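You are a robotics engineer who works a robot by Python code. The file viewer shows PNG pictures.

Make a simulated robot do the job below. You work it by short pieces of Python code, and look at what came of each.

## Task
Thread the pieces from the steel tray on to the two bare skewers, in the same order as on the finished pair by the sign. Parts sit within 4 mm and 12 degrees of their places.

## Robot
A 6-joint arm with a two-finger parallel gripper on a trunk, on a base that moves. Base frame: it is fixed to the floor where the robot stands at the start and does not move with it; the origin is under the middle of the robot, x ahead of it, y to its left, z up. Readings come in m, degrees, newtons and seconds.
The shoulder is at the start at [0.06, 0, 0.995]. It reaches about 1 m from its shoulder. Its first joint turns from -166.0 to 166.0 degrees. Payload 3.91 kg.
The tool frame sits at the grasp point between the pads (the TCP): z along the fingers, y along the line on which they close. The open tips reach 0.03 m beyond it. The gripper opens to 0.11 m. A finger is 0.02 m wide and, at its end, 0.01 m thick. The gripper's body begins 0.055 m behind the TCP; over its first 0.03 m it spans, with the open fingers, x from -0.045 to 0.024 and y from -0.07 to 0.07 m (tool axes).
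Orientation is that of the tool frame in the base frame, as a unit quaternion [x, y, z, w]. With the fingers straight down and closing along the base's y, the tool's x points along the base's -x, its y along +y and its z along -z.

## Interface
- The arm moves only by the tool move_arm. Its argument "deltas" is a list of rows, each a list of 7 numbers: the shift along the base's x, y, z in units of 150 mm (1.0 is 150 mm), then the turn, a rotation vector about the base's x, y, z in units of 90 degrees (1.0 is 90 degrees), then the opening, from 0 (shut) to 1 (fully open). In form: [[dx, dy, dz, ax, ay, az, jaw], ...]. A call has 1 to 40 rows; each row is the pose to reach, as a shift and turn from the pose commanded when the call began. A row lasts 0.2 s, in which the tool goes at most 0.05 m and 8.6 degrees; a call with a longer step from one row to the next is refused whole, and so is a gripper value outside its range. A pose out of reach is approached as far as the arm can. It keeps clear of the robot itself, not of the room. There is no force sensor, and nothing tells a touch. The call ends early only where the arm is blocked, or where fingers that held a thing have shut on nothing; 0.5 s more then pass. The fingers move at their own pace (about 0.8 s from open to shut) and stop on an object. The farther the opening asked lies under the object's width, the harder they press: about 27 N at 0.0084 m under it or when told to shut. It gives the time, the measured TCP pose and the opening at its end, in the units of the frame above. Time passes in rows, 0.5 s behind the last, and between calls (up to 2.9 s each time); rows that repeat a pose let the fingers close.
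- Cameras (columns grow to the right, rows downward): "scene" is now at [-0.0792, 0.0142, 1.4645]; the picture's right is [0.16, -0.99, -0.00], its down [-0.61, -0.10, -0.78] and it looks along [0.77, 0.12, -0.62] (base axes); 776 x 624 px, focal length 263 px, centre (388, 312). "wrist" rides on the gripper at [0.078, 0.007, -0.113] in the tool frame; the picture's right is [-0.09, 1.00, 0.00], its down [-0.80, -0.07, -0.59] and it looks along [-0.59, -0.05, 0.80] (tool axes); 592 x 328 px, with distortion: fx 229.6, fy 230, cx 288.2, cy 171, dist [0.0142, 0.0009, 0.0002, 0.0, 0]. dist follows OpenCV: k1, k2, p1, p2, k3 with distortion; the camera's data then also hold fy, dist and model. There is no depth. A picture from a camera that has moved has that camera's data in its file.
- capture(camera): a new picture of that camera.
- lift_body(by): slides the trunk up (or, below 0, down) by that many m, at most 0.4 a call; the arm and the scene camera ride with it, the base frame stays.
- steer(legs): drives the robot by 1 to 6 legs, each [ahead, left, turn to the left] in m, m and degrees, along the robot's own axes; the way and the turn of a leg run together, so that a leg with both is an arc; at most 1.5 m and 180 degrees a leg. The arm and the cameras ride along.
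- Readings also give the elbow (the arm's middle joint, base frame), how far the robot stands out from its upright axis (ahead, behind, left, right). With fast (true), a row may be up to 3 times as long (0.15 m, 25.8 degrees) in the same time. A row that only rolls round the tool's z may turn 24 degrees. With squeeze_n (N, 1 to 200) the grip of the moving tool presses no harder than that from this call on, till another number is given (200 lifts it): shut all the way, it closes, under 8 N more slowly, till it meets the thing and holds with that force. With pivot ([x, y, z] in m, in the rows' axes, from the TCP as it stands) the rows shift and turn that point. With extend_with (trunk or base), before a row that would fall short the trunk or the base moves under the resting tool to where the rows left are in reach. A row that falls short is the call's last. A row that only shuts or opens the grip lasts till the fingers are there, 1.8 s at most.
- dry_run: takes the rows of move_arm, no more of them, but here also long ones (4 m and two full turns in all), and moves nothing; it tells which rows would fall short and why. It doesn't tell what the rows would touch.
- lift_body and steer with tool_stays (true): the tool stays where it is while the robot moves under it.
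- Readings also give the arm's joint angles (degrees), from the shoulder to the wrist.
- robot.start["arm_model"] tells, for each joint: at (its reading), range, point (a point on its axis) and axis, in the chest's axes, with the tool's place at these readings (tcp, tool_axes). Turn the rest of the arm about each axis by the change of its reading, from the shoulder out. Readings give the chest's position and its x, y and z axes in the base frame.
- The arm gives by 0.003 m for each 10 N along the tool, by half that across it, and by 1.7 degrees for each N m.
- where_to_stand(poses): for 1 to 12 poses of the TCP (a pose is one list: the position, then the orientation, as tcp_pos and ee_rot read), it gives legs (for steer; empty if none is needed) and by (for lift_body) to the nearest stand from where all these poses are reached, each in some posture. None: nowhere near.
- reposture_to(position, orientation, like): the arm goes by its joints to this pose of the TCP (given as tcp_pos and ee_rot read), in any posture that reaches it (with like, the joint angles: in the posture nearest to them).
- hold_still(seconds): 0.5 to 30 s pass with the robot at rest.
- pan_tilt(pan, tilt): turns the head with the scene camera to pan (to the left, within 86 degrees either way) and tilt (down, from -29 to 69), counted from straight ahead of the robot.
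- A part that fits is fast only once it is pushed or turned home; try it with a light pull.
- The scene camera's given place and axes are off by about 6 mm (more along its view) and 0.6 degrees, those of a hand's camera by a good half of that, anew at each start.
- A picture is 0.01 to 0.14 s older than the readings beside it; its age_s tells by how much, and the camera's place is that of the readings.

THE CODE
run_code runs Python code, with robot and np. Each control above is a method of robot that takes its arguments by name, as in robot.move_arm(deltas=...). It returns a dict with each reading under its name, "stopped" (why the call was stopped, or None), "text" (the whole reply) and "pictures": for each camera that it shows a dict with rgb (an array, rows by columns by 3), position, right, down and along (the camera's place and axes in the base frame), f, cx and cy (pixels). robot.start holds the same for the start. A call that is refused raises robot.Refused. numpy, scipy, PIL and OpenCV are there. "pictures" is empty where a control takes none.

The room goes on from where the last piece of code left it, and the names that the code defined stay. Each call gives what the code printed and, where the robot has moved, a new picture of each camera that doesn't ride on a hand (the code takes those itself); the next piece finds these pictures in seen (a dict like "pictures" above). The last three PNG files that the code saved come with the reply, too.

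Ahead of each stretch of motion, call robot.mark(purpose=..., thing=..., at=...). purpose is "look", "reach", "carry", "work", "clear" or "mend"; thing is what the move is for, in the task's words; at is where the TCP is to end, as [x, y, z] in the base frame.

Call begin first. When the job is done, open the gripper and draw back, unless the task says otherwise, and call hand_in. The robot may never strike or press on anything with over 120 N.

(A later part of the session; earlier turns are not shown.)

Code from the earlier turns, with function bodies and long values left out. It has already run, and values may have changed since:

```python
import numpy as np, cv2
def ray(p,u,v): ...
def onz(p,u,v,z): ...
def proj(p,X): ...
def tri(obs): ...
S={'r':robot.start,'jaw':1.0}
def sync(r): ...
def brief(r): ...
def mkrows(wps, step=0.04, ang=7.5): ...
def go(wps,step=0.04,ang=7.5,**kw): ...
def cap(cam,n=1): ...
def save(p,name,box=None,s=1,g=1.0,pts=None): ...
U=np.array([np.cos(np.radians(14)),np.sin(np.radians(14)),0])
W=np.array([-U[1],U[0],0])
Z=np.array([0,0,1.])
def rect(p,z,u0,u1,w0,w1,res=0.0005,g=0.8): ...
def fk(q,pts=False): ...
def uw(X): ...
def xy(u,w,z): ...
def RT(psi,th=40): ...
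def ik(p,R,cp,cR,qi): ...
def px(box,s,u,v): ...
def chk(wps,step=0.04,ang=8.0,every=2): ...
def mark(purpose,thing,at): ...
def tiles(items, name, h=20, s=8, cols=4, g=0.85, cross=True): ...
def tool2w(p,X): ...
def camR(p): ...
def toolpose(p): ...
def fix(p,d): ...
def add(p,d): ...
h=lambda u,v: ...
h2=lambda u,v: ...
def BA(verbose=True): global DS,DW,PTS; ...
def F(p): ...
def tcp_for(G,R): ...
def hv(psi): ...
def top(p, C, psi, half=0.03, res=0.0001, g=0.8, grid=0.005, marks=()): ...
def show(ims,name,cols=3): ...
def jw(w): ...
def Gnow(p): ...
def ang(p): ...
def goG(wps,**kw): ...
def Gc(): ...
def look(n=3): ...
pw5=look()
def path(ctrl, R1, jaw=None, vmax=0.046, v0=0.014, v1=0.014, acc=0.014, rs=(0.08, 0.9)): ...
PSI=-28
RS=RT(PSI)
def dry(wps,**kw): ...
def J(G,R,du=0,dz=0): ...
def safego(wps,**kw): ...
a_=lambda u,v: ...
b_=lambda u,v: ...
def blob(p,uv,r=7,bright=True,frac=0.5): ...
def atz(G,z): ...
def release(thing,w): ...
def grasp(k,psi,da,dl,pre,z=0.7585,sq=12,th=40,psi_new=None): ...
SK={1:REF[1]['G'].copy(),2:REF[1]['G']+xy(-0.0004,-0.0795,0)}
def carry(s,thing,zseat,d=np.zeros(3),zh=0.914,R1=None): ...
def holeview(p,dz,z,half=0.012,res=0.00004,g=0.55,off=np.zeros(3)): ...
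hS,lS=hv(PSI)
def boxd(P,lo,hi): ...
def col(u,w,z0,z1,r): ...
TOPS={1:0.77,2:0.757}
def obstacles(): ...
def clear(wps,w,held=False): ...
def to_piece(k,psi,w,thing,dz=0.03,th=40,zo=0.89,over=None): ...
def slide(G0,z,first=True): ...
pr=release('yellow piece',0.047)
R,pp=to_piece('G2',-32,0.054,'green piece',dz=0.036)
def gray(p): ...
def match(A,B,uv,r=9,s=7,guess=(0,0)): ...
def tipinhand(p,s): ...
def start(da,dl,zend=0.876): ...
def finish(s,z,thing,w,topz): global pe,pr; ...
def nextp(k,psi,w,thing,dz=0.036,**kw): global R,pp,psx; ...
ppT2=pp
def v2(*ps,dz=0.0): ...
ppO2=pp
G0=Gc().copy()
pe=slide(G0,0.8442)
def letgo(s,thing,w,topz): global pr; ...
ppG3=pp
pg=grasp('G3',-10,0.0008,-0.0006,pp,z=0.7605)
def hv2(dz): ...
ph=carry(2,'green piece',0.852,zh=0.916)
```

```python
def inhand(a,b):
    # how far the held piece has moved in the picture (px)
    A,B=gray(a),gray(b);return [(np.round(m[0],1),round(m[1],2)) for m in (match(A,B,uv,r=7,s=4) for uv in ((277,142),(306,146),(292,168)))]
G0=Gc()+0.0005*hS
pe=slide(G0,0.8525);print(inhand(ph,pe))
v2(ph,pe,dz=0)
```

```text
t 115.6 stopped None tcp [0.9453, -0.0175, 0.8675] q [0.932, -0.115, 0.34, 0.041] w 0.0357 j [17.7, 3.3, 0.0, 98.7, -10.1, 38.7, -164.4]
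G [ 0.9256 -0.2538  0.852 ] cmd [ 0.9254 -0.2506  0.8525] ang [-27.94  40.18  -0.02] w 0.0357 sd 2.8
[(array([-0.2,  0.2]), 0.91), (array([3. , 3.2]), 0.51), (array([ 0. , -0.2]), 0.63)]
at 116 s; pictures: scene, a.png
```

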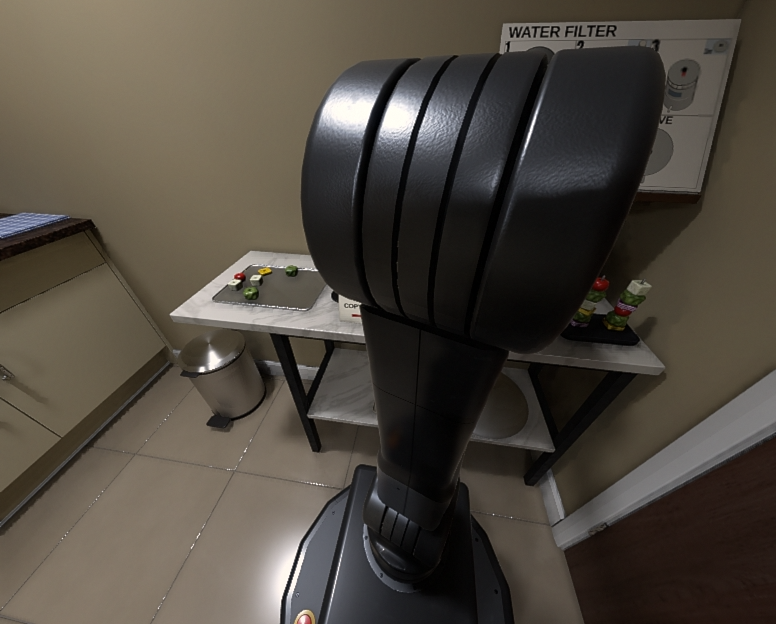

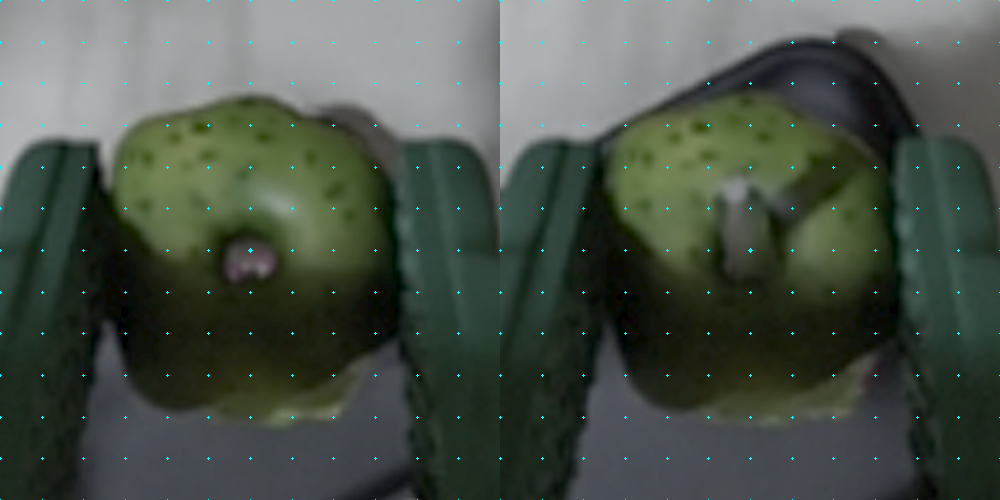

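```python
letgo(2,'green piece',0.052,0.858)
nextp('P2',-9,0.040,'white cube',dz=0.038)
```

```text
t 116.1 stopped None tcp [0.9455, -0.0178, 0.8678] q [0.933, -0.114, 0.339, 0.041] w 0.0528 j [17.8, 3.4, 0.0, 98.5, -10.0, 38.8, -164.6]
G [ 0.9256 -0.2542  0.8524] cmd [ 0.9254 -0.2506  0.8525] ang [-27.94  40.1   -0.05] w 0.0528 sd 2.3
clear {'s1': (0.024, 1), 's2': (0.024, 2), 'f1': (0.077, 0), 'tamper': (0.046, 12), 'filter': (0.03, 7), 'sign': (0.074, 13), 'stack1': (0.076, 0), 'stack2': (0.005, 0)}
t 121.2 stopped None tcp [0.7784, 0.7442, 0.8106] q [0.938, 0.039, 0.344, -0.016] w 0.0404 j [-68.0, 48.3, 0.0, 50.0, -40.6, 74.8, -94.5]
G [0.9484 0.531  0.7962] cmd [0.9475 0.5317 0.797 ] ang [-9.01 40.3  -0.23] w 0.0404 sd 2.5
at 121 s; pictures: scene, c.png, b.png, a.png
```

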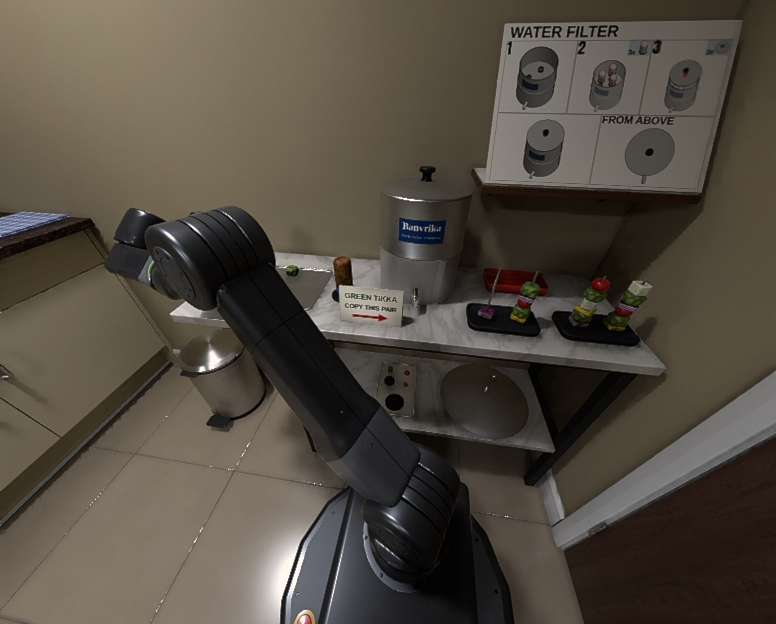

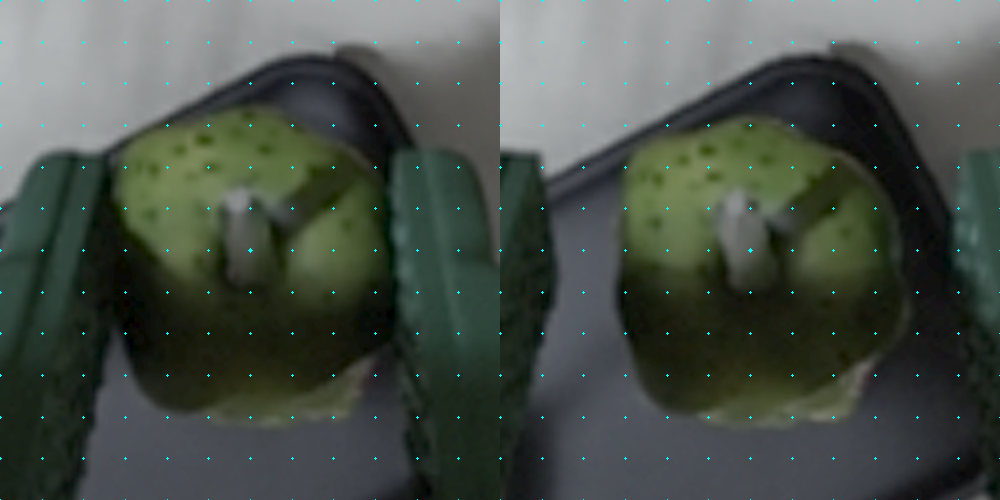

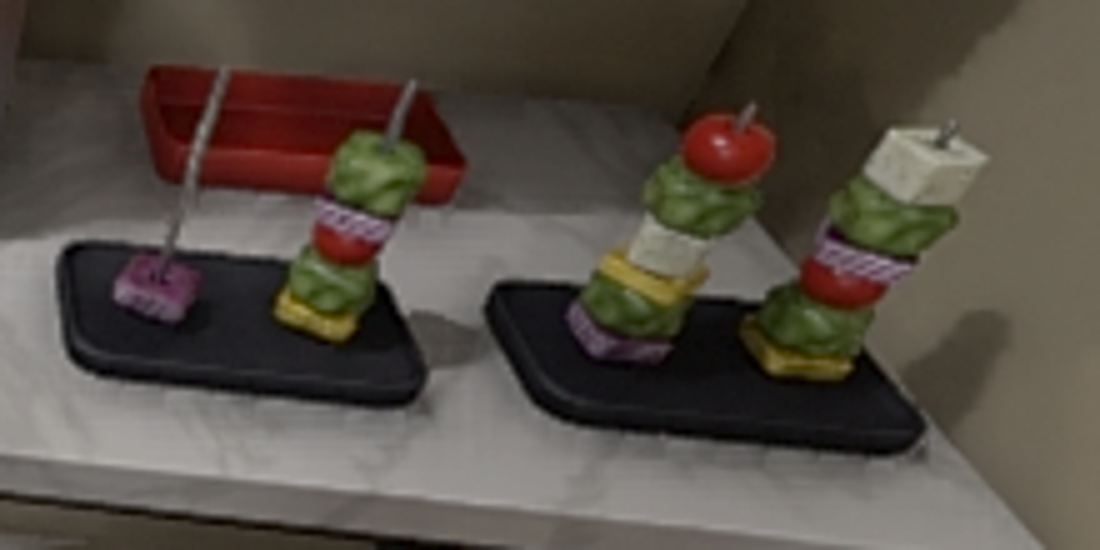

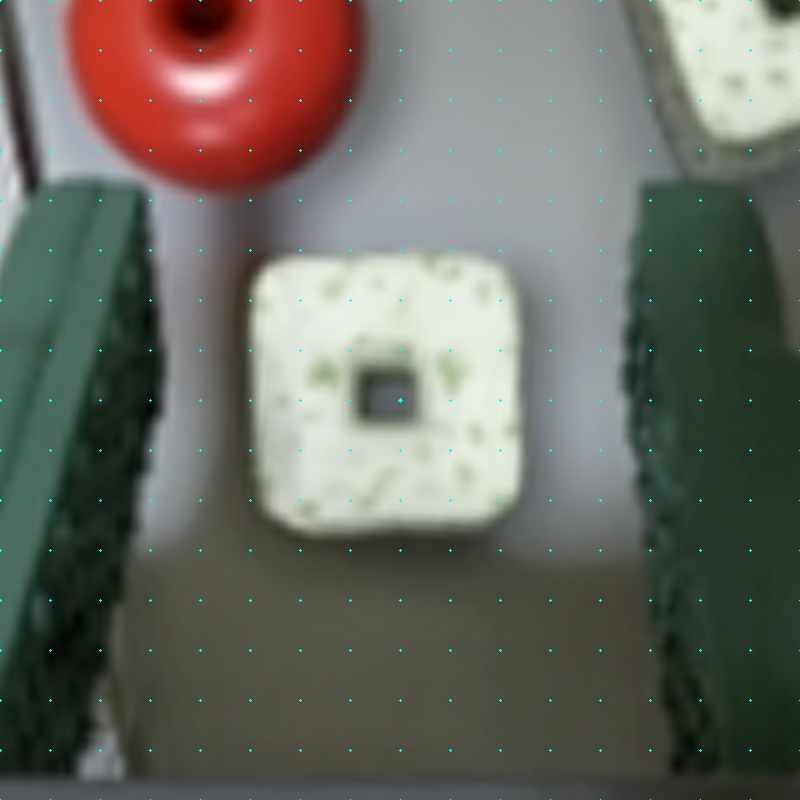

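```python
ppP2=pp
pg=grasp('P2',-9,0.0007,0.0013,pp,z=0.764,psi_new=-8.3)
assert 0.024<pg['w']<0.030
ph=carry(2,'white cube',0.877,zh=0.919)
t=tipinhand(ph,2);hv2(-0.010)
```

```text
t 124.0 stopped None tcp [0.7778, 0.7446, 0.7798] q [0.938, 0.043, 0.342, -0.02] w 0.0266 j [-67.9, 49.2, 0.0, 53.6, -41.2, 70.9, -91.8]
G [0.9486 0.5315 0.7649] cmd [0.9476 0.5335 0.764 ] ang [-8.58 40.1  -0.5 ] w 0.0266 sd 2.2
t 129.4 stopped None tcp [0.9447, -0.0174, 0.9338] q [0.932, -0.117, 0.34, 0.04] w 0.0266 j [17.6, 1.2, 0.0, 89.5, -8.2, 50.0, -166.6]
G [ 0.9239 -0.2523  0.9194] cmd [ 0.9249 -0.2503  0.919 ] ang [-28.25  40.06  -0.23] w 0.0266 sd 0.7
n 10 rms 0.14 tip in hand mm [  0.6   0.1 -28.5] holder shift px [(array([-0.1,  0.4]), 1.0)]
at 129 s; pictures: scene, a.png
```

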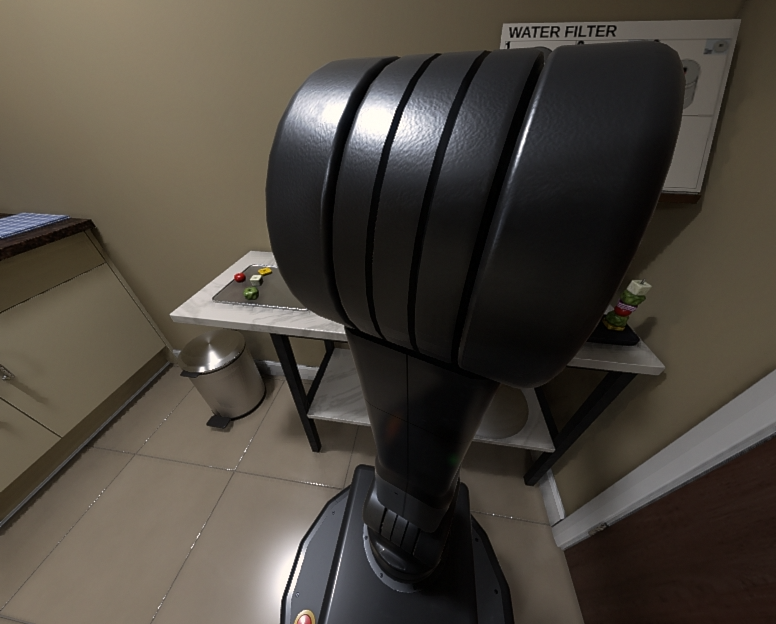

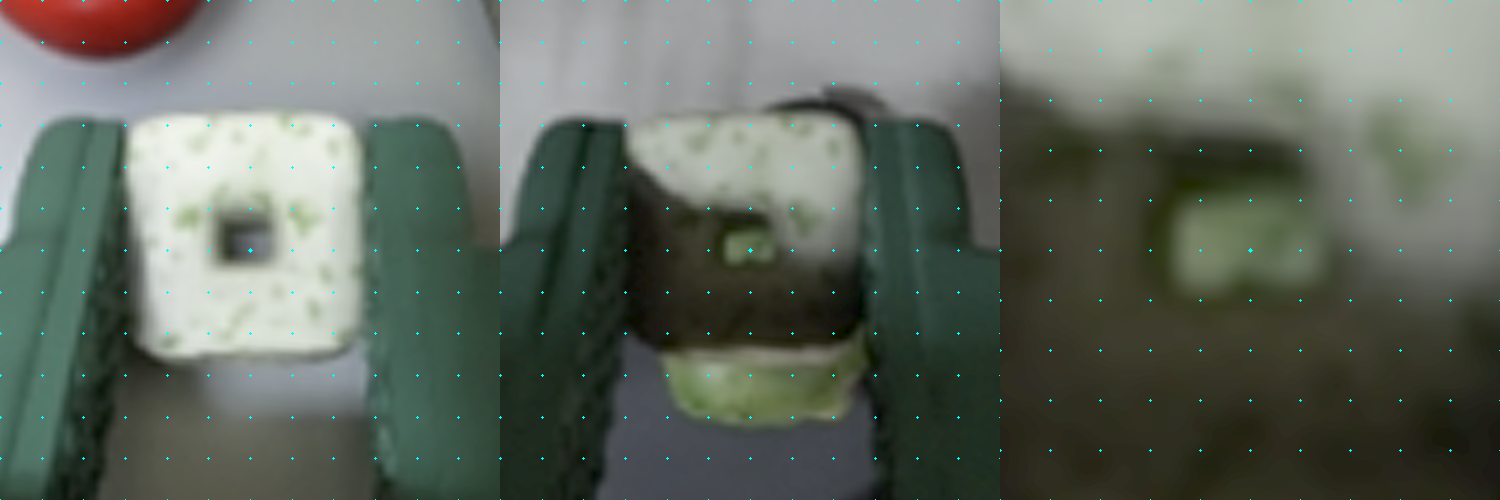

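```python
G0=Gc().copy()
pe=slide(G0,0.878);print(inhand(ph,pe))
v2(ph,pe,dz=0)
```

```text
t 131.0 stopped None tcp [0.945, -0.0187, 0.894] q [0.932, -0.117, 0.34, 0.04] w 0.0266 j [17.8, 2.3, 0.0, 95.2, -9.1, 43.1, -165.4]
G [ 0.9245 -0.2517  0.8786] cmd [ 0.9249 -0.2503  0.878 ] ang [-28.23  40.05  -0.38] w 0.0266 sd 3.0
[(array([0. , 0.3]), 0.98), (array([0.2, 0. ]), 0.96), (array([-1.2, -0.5]), 0.83)]
at 131 s; pictures: scene, a.png
```

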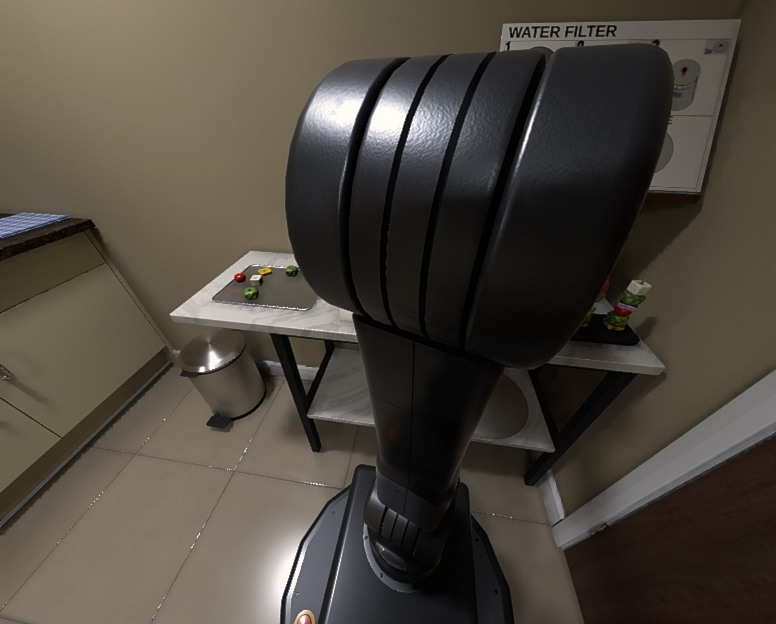

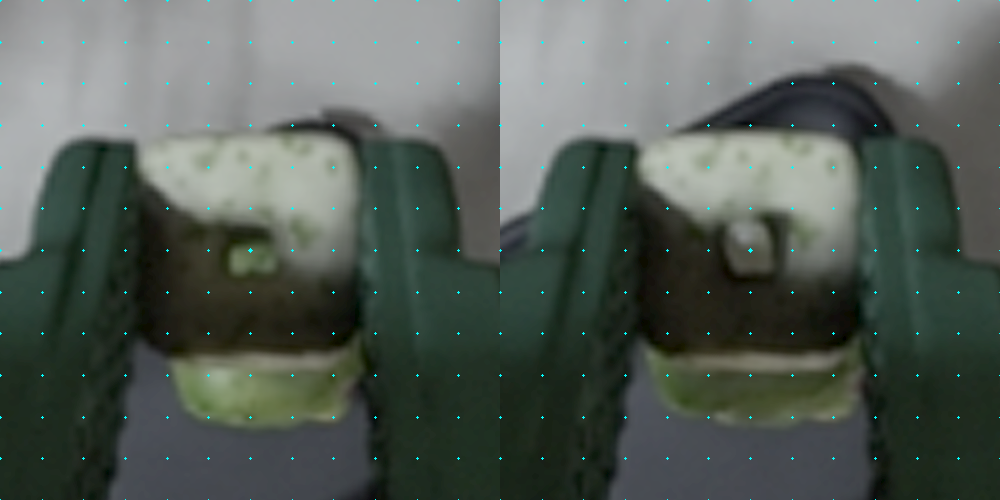

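```python
letgo(2,'white cube',0.054,0.88)
PTS['G4']=PTS['G4']+0.0015*W
nextp('G4',-15,0.054,'green piece')
```

```text
t 131.7 stopped None tcp [0.9452, -0.017, 0.8929] q [0.932, -0.117, 0.34, 0.04] w 0.0547 j [17.7, 2.3, 0.0, 95.3, -9.2, 43.1, -165.2]
G [ 0.9258 -0.2524  0.8789] cmd [ 0.9249 -0.2503  0.878 ] ang [-28.21  40.07  -0.36] w 0.0547 sd 2.9
clear {'s1': (0.024, 0), 's2': (0.023, 1), 'f1': (0.076, 0), 'tamper': (0.046, 11), 'filter': (0.029, 6), 'sign': (0.073, 12), 'stack1': (0.1, 0), 'stack2': (0.006, 0)}
t 137.0 stopped None tcp [0.7616, 0.6677, 0.8095] q [0.939, -0.01, 0.345, 0.0] w 0.0547 j [-68.5, 39.3, 0.0, 66.1, -42.0, 73.7, -84.4]
G [0.9149 0.4599 0.7949] cmd [0.9134 0.4626 0.795 ] ang [-15.24  40.38  -0.4 ] w 0.0547 sd 4.5
at 137 s; pictures: scene, c.png, b.png, a.png
```

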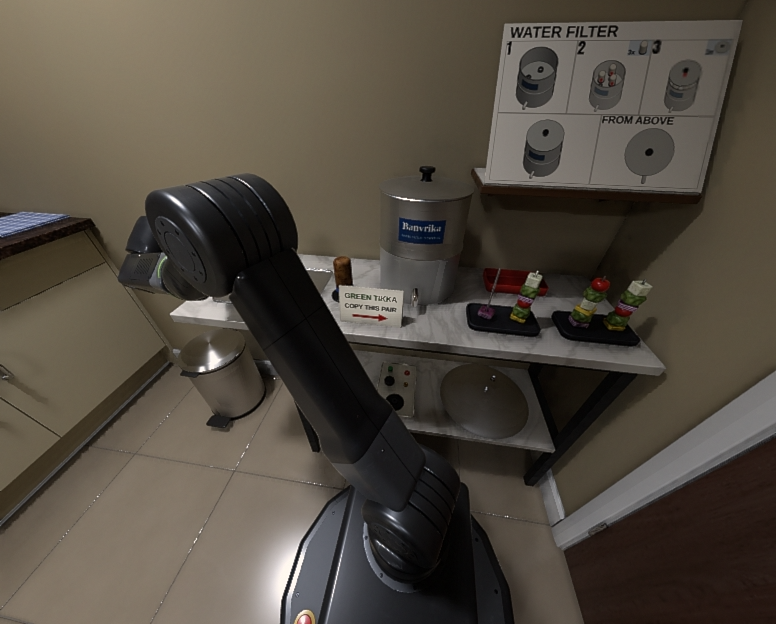

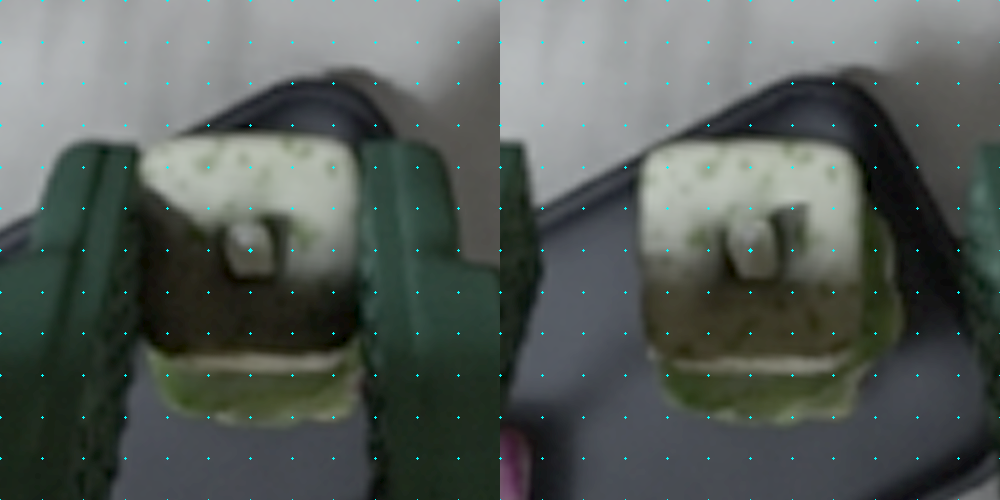

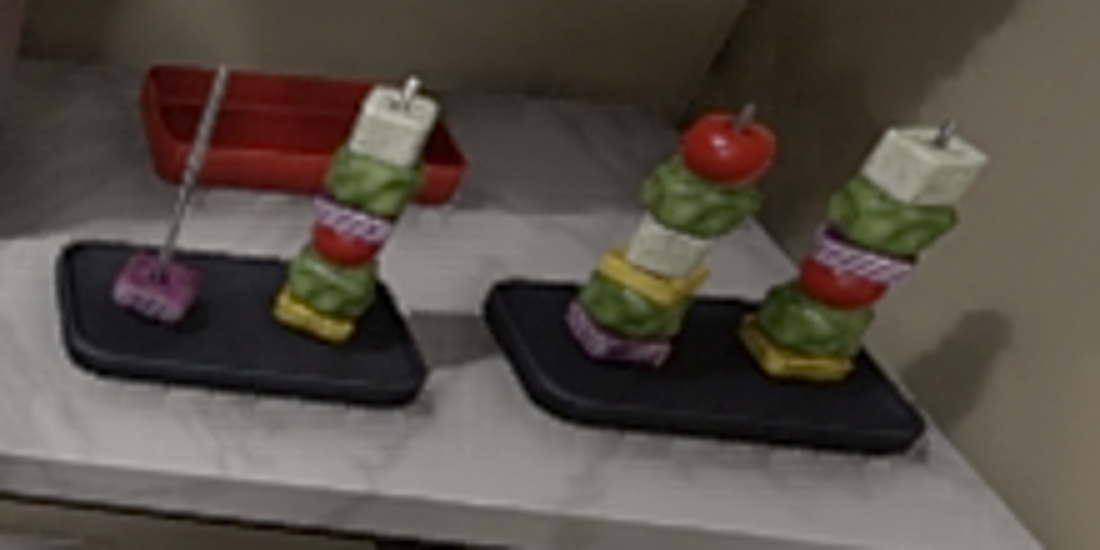

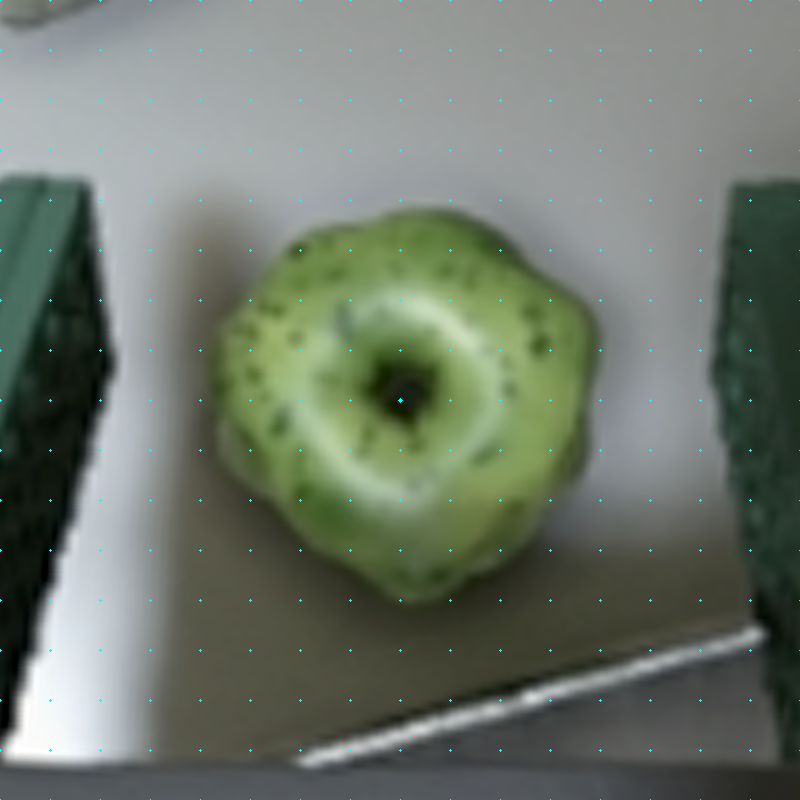

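```python
ppG4=pp
pg=grasp('G4',-15,0.0015,-0.0002,pp,z=0.7605)
show([top(pg,atz(Gnow(pg),Gnow(pg)[2]-0.006),-15,half=0.03,g=0.7)],'a.png')
assert 0.033<pg['w']<0.040
ph=carry(1,'green piece',0.789,zh=0.916)
t=tipinhand(ph,1);hv2(-0.006)
save(ph,'b.png',None,2,0.6)
```

```text
t 139.8 stopped None tcp [0.7613, 0.6706, 0.7756] q [0.939, -0.011, 0.343, 0.0] w 0.0392 j [-68.6, 41.0, 0.0, 69.1, -42.8, 70.2, -81.1]
G [0.9134 0.4614 0.762 ] cmd [0.9134 0.4646 0.7605] ang [-15.21  40.1   -0.43] w 0.0392 sd 2.7
t 144.6 stopped None tcp [0.9258, 0.0586, 0.9317] q [0.932, -0.116, 0.341, 0.04] w 0.0392 j [3.6, -2.7, 0.0, 95.2, -19.6, 51.5, -148.5]
G [ 0.9257 -0.1739  0.9181] cmd [ 0.9252 -0.1709  0.916 ] ang [-28.04  40.17  -0.07] w 0.0392 sd 1.8
n 7 rms 0.1 tip in hand mm [ -0.3   0.9 -26.9] holder shift px [(array([-3.4,  0.1]), 0.63), (array([-0.5, -0.2]), 0.99)]
at 145 s; pictures: scene, a.png, b.png
```

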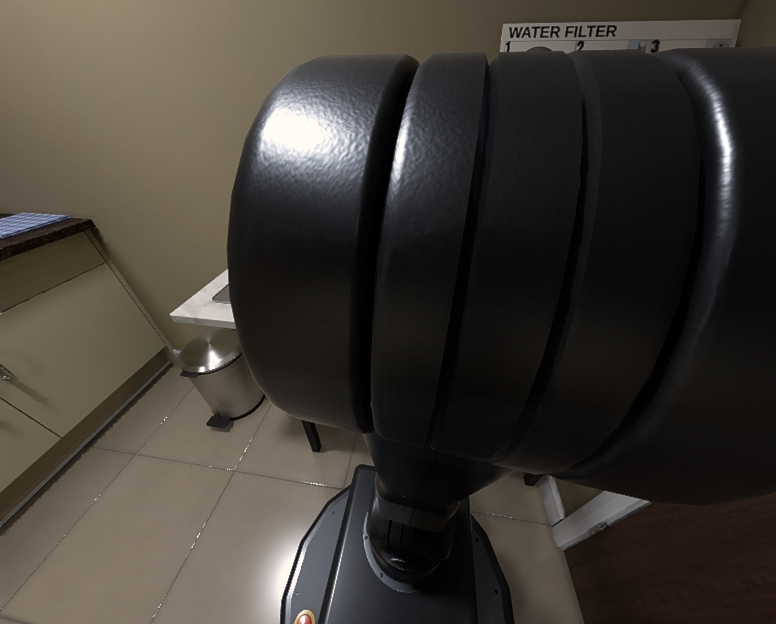

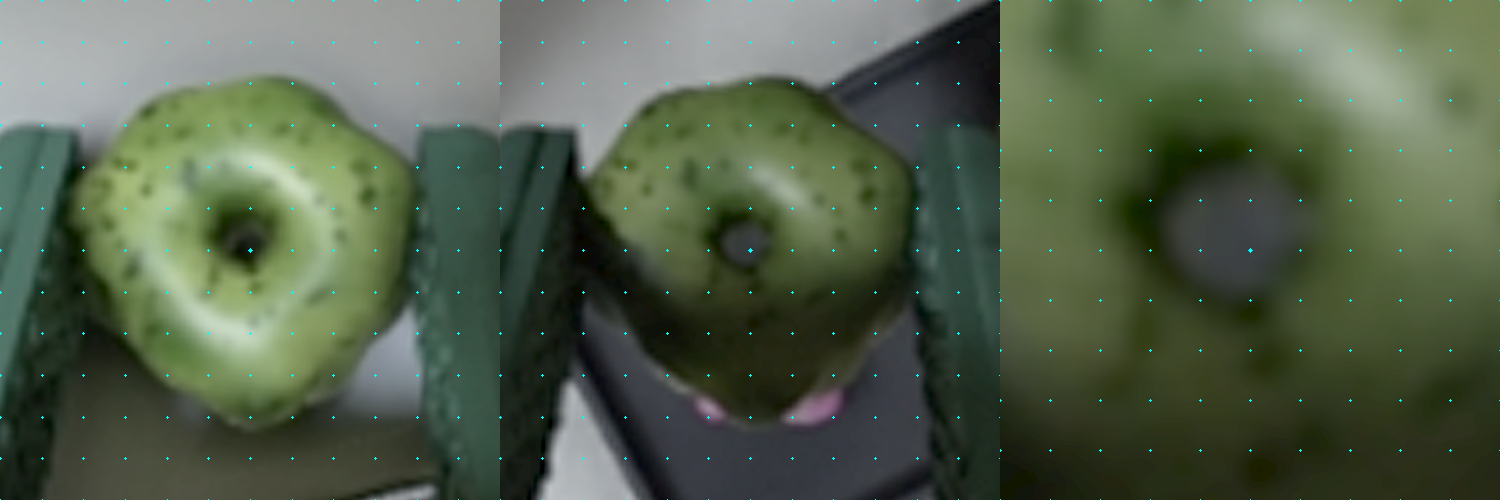

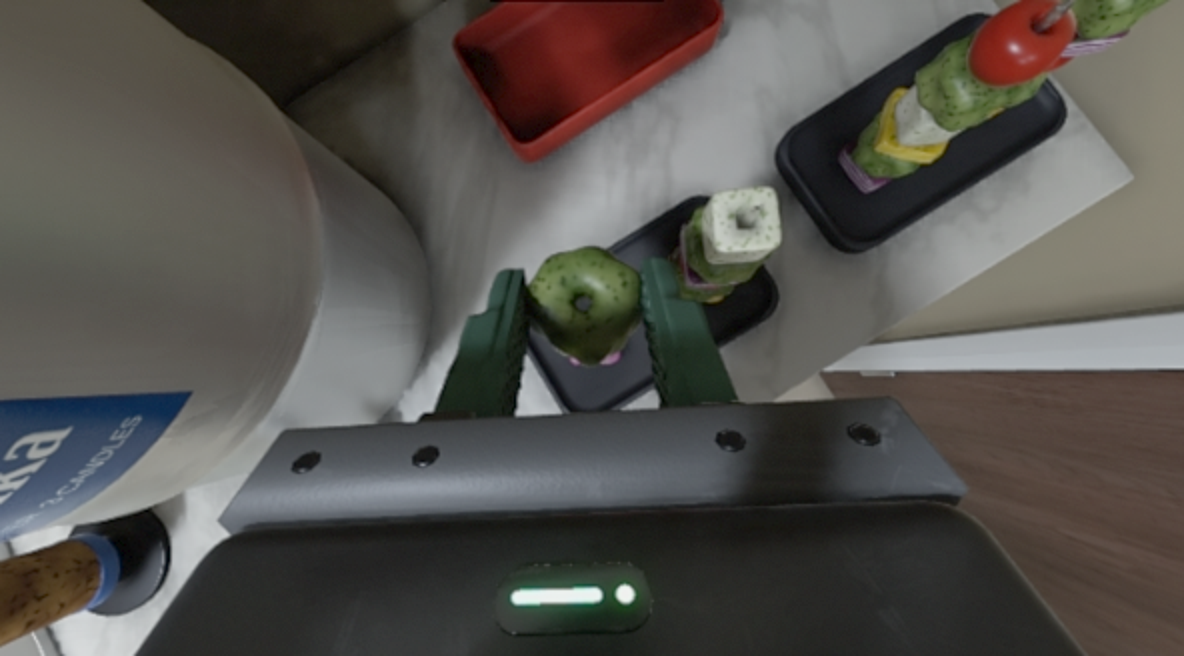

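```python
G0,pd_=start(-1.2,0.3)
print(inhand(ph,pd_));v2(ph,pd_)
# reach for the far yellow piece
for ps_ in (-38,-34):
  for th in (40,):
    for z_ in (0.759,0.78,0.79,0.80): print(ps_,th,z_,J(atz(PTS['Y1'],z_),RT(ps_,th)))
show([top(p,PTS['Y1'],-38,half=0.06,res=0.00025,grid=0.01) for p in (ppP2,ppG4,ppG3)],'b.png')
```

```text
t 146.2 stopped None tcp [0.9252, 0.0598, 0.8903] q [0.932, -0.116, 0.341, 0.04] w 0.0392 j [3.5, -1.6, 0.0, 101.4, -21.9, 44.7, -145.0]
G [ 0.9247 -0.1725  0.8753] cmd [ 0.9243 -0.1701  0.876 ] ang [-28.13  40.21  -0.14] w 0.0392 sd 0.9
[(array([-0.2,  0. ]), 0.99), (array([0.2, 0. ]), 0.98), (array([ 0.2, -0.2]), 0.93)]
-38 40 0.759 (array([-59.6,  67.8,   0. ,  18.4, -40. ,  97.6, -86.9]), np.float64(0.0))
-38 40 0.78 (array([-59.6,  68.3,   0. ,  14. , -40.4, 100.5, -89.5]), np.float64(0.0))
-38 40 0.79 (array([-59.5,  68.8,   0. ,  11.4, -40.7, 102.1, -90.9]), np.float64(0.0))
-38 40 0.8 (array([-59.5,  69.6,   0. ,   8.3, -41. , 103.9, -92.5]), np.float64(0.0))
-34 40 0.759 (array([-59.7,  65. ,   0. ,  24. , -39.9,  92.9, -88.1]), np.float64(0.0))
-34 40 0.78 (array([-59.6,  65.1,   0. ,  20.4, -40.1,  95.5, -90.3]), np.float64(0.0))
-34 40 0.79 (array([-59.6,  65.4,   0. ,  18.4, -40.2,  96.9, -91.5]), np.float64(0.0))
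-34 40 0.8 (array([-59.6,  65.7,   0. ,  16.2, -40.4,  98.3, -92.8]), np.float64(0.0))
at 146 s; pictures: scene, a.png, b.png
```

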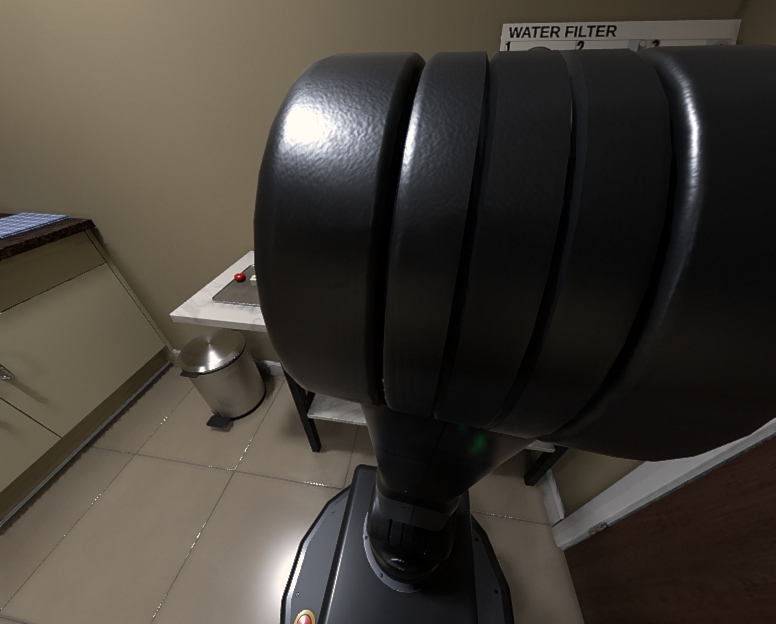

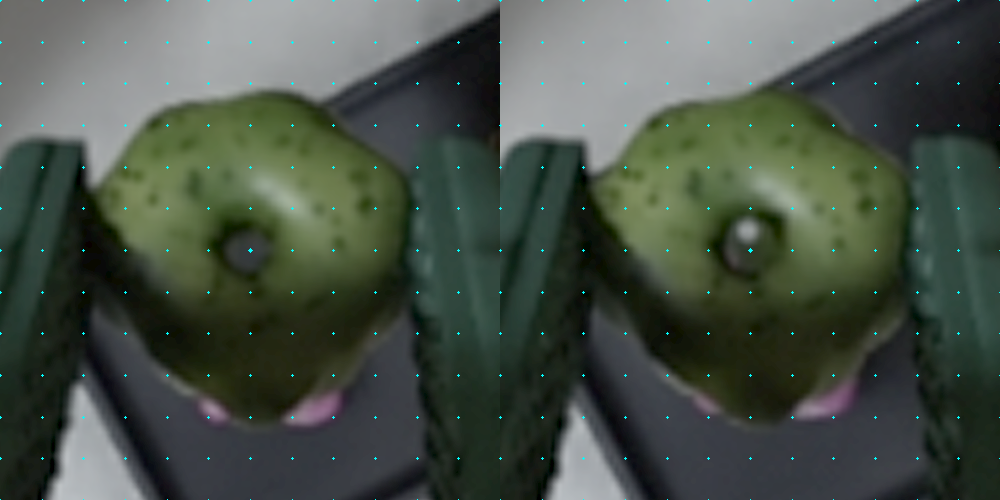

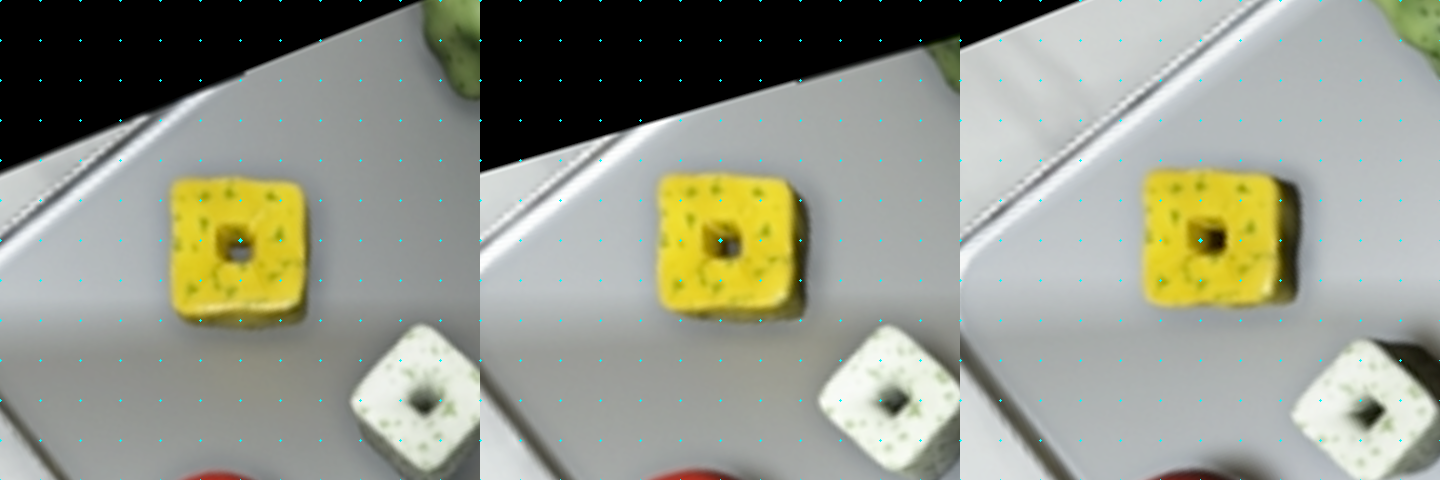

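```python
finish(1,0.7895,'green piece',0.054,0.794)
nextp('Y1',-38,0.046,'yellow piece',dz=0.028,over=atz(PTS['Y1']-0.02*U-0.025*W,0.825))
```

```text
t 147.6 stopped None tcp [0.9256, 0.0599, 0.8034] q [0.932, -0.115, 0.34, 0.04] w 0.0392 j [4.6, 3.3, 0.0, 113.5, -31.2, 29.0, -133.9]
G [ 0.9249 -0.1743  0.7894] cmd [ 0.9243 -0.1701  0.7895] ang [-28.14  40.13  -0.25] w 0.0392 sd 1.0
t 148.1 stopped None tcp [0.9257, 0.0598, 0.8033] q [0.932, -0.115, 0.34, 0.039] w 0.0549 j [4.6, 3.3, 0.0, 113.5, -31.2, 28.9, -134.0]
G [ 0.9249 -0.1745  0.7892] cmd [ 0.9243 -0.1701  0.7895] ang [-28.13  40.13  -0.26] w 0.0549 sd 3.0
clear {'s1': (0.02, 3), 's2': (0.039, 0), 'f1': (0.156, 0), 'tamper': (0.038, 11), 'filter': (0.031, 6), 'sign': (0.067, 12), 'stack1': (0.006, 0), 'stack2': (0.02, 0)}
t 153.5 stopped None tcp [0.8824, 0.7365, 0.8029] q [0.919, -0.195, 0.336, 0.072] w 0.0481 j [-59.7, 66.6, 0.0, 16.0, -40.6, 100.1, -89.1]
G [1.0458 0.4932 0.7868] cmd [1.0455 0.4958 0.787 ] ang [-37.91  40.21  -0.04] w 0.0481 sd 4.2
at 153 s; pictures: scene, c.png, b.png, a.png
```

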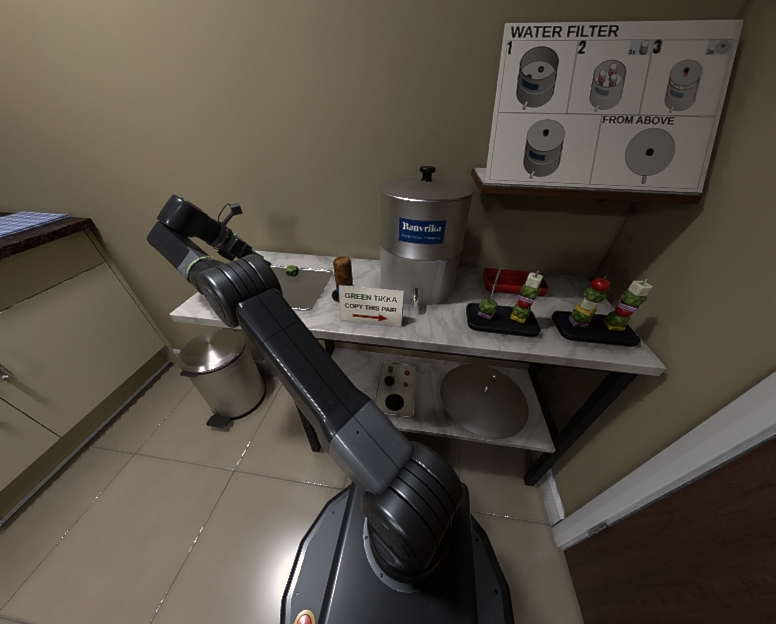

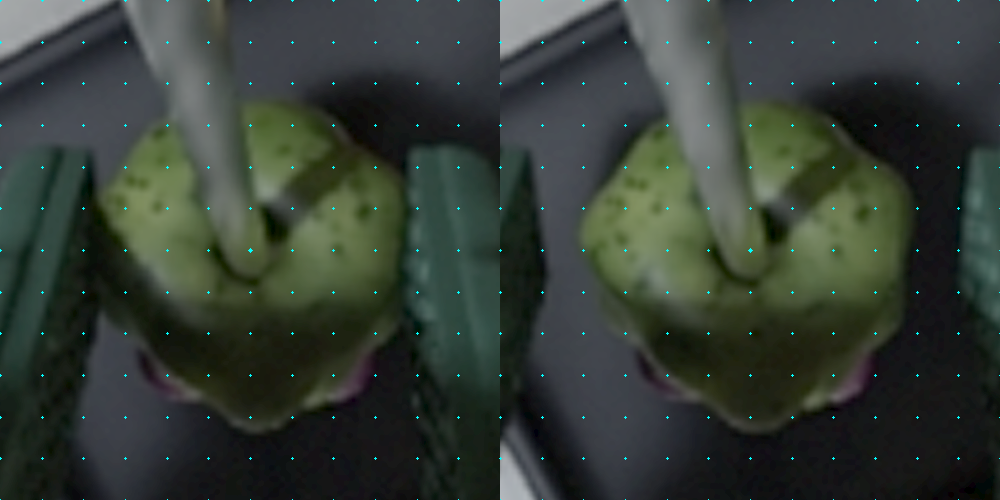

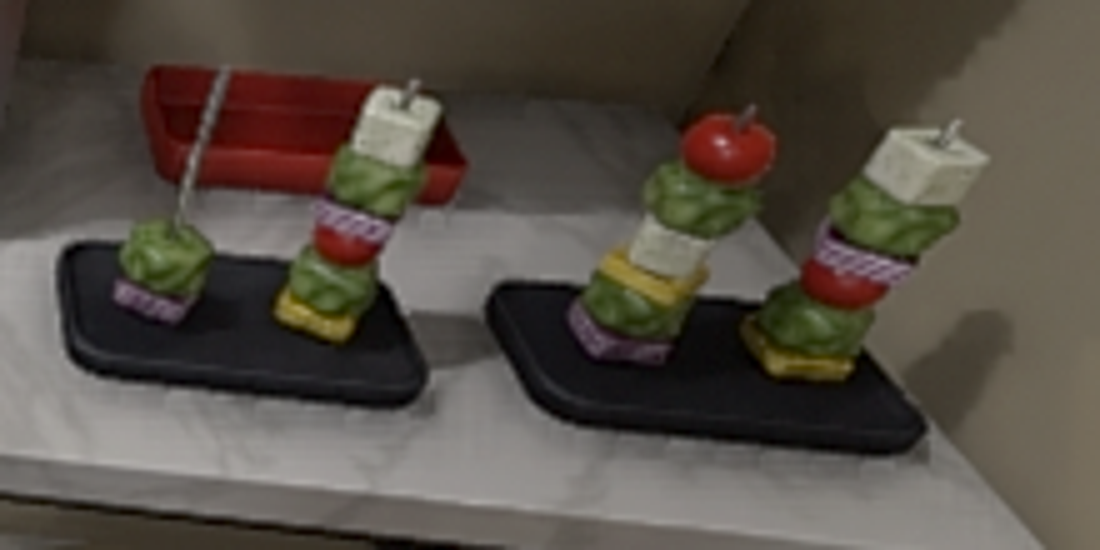

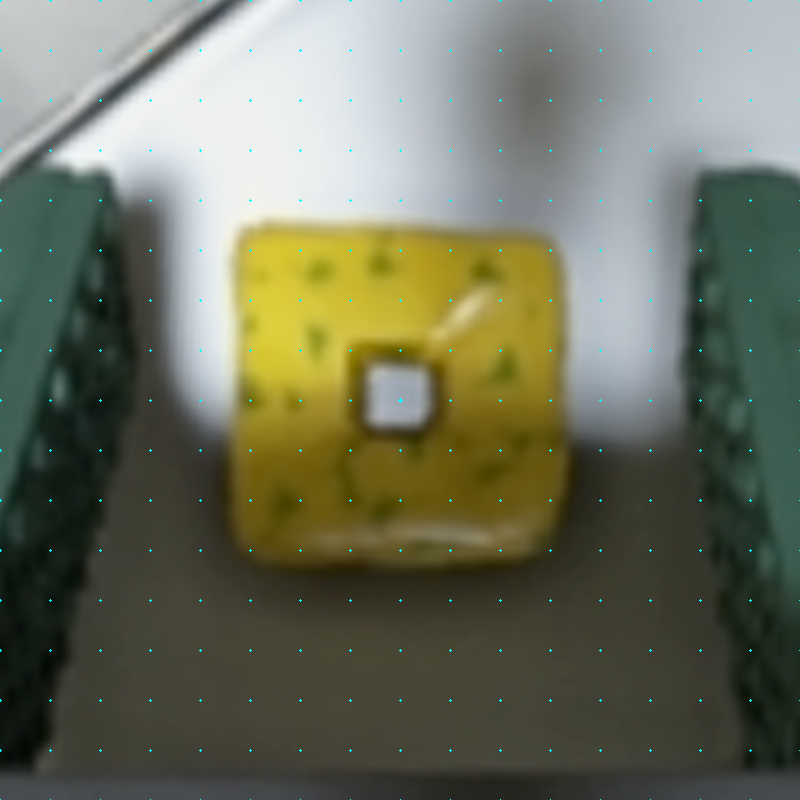

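```python
def carry(s,thing,zseat,d=np.zeros(3),zh=0.914,first=None):
    G=Gc();T=atz(SK[s]+d,zh)
    ctrl=[atz(G,0.87) if first is None else first,xy(0.895,0.25,0.93),xy(0.918,-0.03,0.925),atz(T,0.935)+0.02*W,T]
    wp=path(ctrl,RS,v1=0.008);clear(wp,S['r']['grip_width'],True)
    mark('carry',thing+(' to the left skewer' if s==1 else ' to the right skewer'),tcp_for(atz(T,zseat),RS))
    safego(wp);return look(4)
ppY1=pp
pg=grasp('Y1',-38,0.001,0.0003,pp,z=0.759,psi_new=-38.5)
assert 0.031<pg['w']<0.036
SK[1]=SK[1]-0.0003*hS+0.0004*lS
ph=carry(1,'yellow piece',0.814,zh=0.915,first=Gc()-0.012*U-0.018*W+0.075*Z)
t=tipinhand(ph,1);hv2(-0.012)
```

```text
t 155.6 stopped None tcp [0.8823, 0.7388, 0.7738] q [0.918, -0.2, 0.336, 0.07] w 0.0338 j [-59.7, 66.8, 0.0, 20.1, -40.1, 97.1, -85.8]
G [1.0456 0.4958 0.7579] cmd [1.0463 0.498  0.759 ] ang [-38.45  40.11  -0.23] w 0.0338 sd 2.0
clear {'s1': (0.006, 19), 's2': (0.053, 19), 'f1': (0.168, 19), 'tamper': (0.037, 8), 'filter': (0.033, 14), 'sign': (0.079, 9), 'stack1': (0.102, 19), 'stack2': (0.039, 19)}
t 160.8 stopped None tcp [0.926, 0.0608, 0.9302] q [0.933, -0.116, 0.339, 0.041] w 0.0338 j [3.3, -2.6, 0.0, 95.4, -19.8, 51.5, -148.0]
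G [ 0.925  -0.172   0.9143] cmd [ 0.9251 -0.1704  0.915 ] ang [-28.26  39.93  -0.21] w 0.0338 sd 1.1
n 7 rms 0.06 tip in hand mm [  0.5  -1.  -24.5] holder shift px [(array([-2.2,  0. ]), 0.71), (array([-0.5, -0.2]), 0.99)]
at 161 s; pictures: scene, a.png
```

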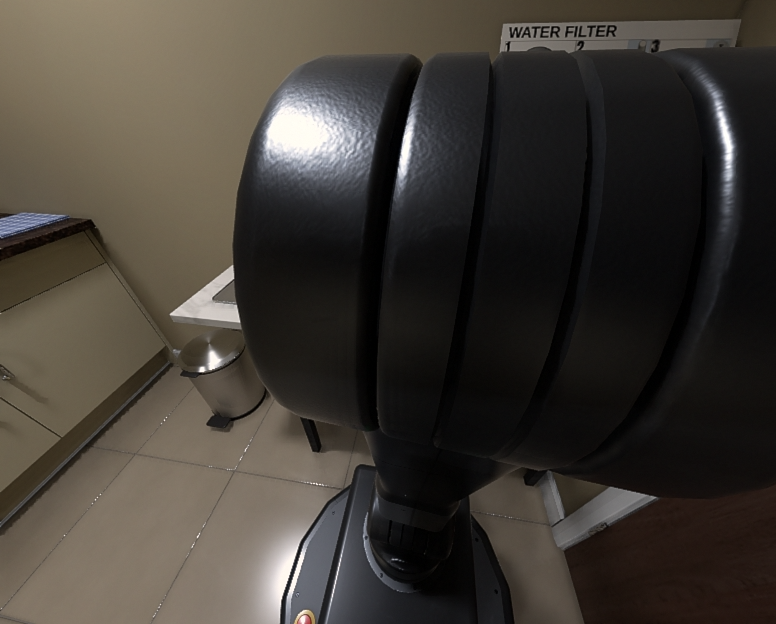

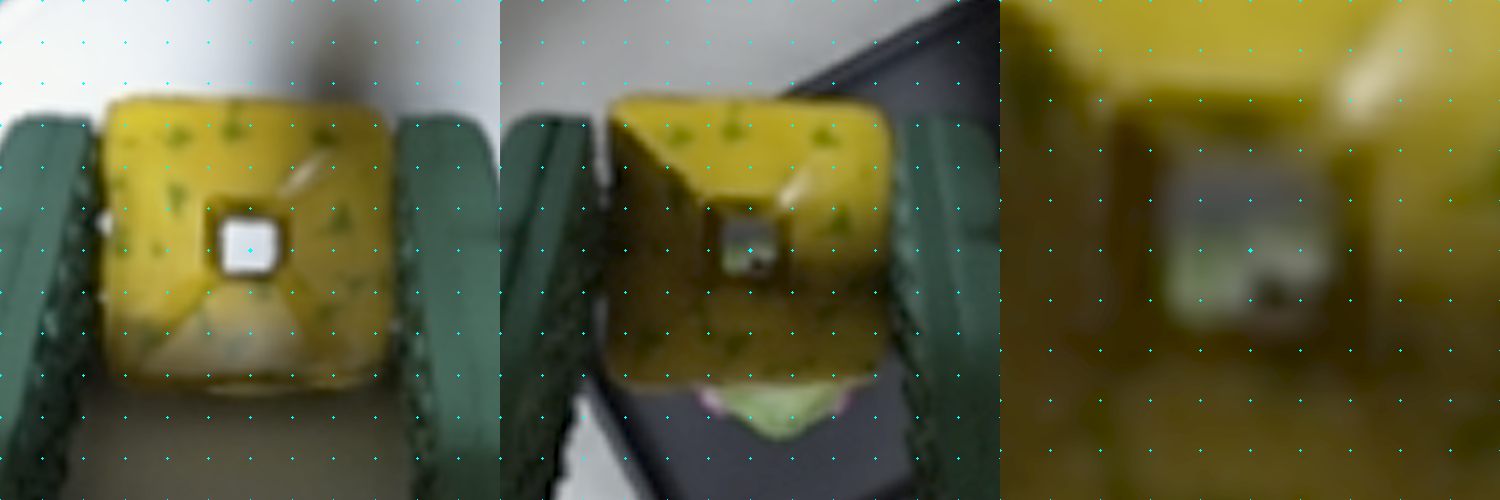

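```python
G0=Gc()-0.0006*lS
pe=slide(G0,0.814);print(inhand(ph,pe));v2(ph,pe,dz=-0.006)
```

```text
t 162.8 stopped None tcp [0.9268, 0.0588, 0.8279] q [0.932, -0.116, 0.34, 0.041] w 0.0338 j [4.2, 1.6, 0.0, 109.8, -27.2, 34.0, -138.2]
G [ 0.9256 -0.1731  0.8144] cmd [ 0.9248 -0.1709  0.814 ] ang [-28.25  39.88  -0.14] w 0.0338 sd 4.2
[(array([-0.2,  1. ]), 0.91), (array([-0.7,  0.2]), 0.28), (array([ 0. , -0.5]), 0.74)]
at 163 s; pictures: scene, a.png
```

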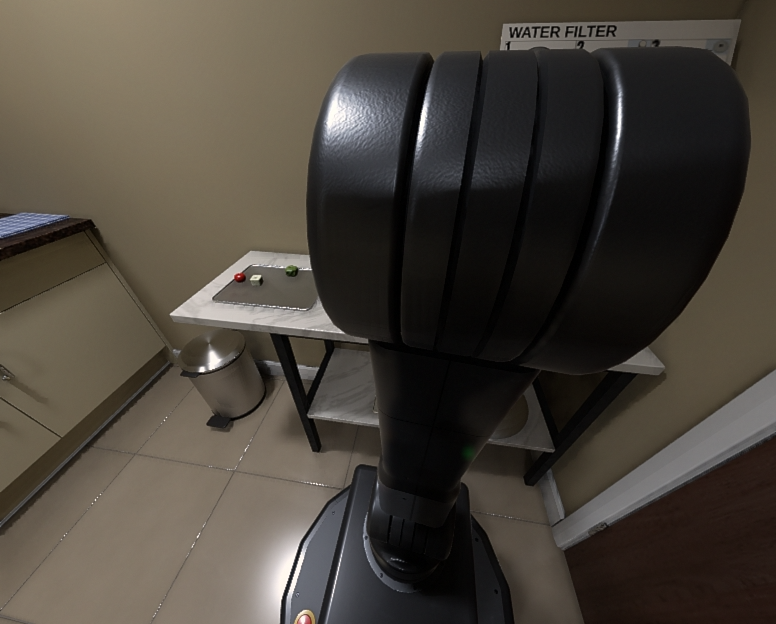

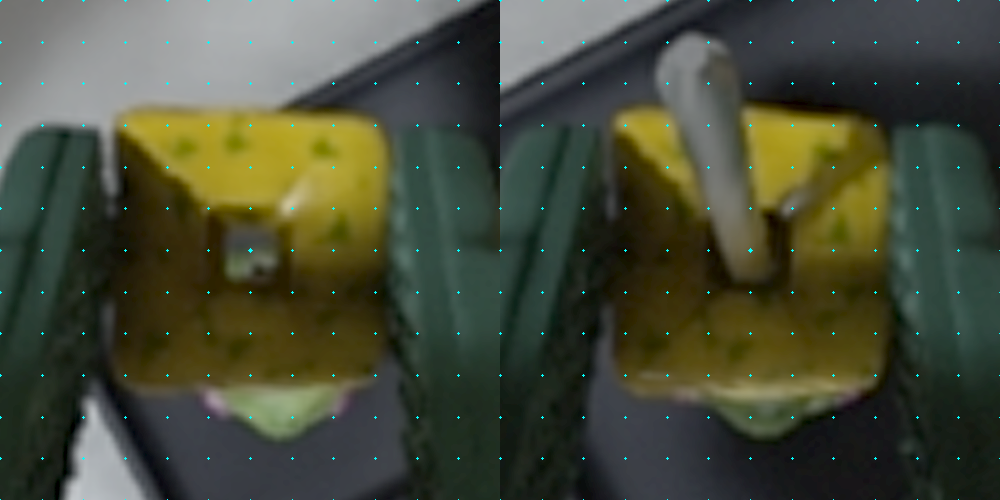

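```python
letgo(1,'yellow piece',0.047,0.805)
nextp('P1',11,0.041,'white cube',dz=0.036)
```

```text
t 163.6 stopped None tcp [0.927, 0.0586, 0.8277] q [0.932, -0.116, 0.34, 0.041] w 0.0474 j [4.2, 1.7, 0.0, 109.8, -27.1, 34.0, -138.3]
G [ 0.9257 -0.1733  0.8142] cmd [ 0.9248 -0.1709  0.814 ] ang [-28.25  39.86  -0.15] w 0.0474 sd 0.6
clear {'s1': (0.018, 3), 's2': (0.041, 0), 'f1': (0.159, 0), 'tamper': (0.048, 10), 'filter': (0.033, 6), 'sign': (0.075, 11), 'stack1': (0.003, 0), 'stack2': (0.022, 0)}
t 168.8 stopped None tcp [0.823, 0.702, 0.8092] q [0.917, 0.201, 0.336, -0.078] w 0.0415 j [-61.2, 38.9, 0.0, 66.2, -38.2, 52.7, -112.1]
G [0.9821 0.4855 0.7958] cmd [0.9822 0.4856 0.795 ] ang [10.84 40.24 -0.35] w 0.0415 sd 3.3
at 169 s; pictures: scene, c.png, b.png, a.png
```

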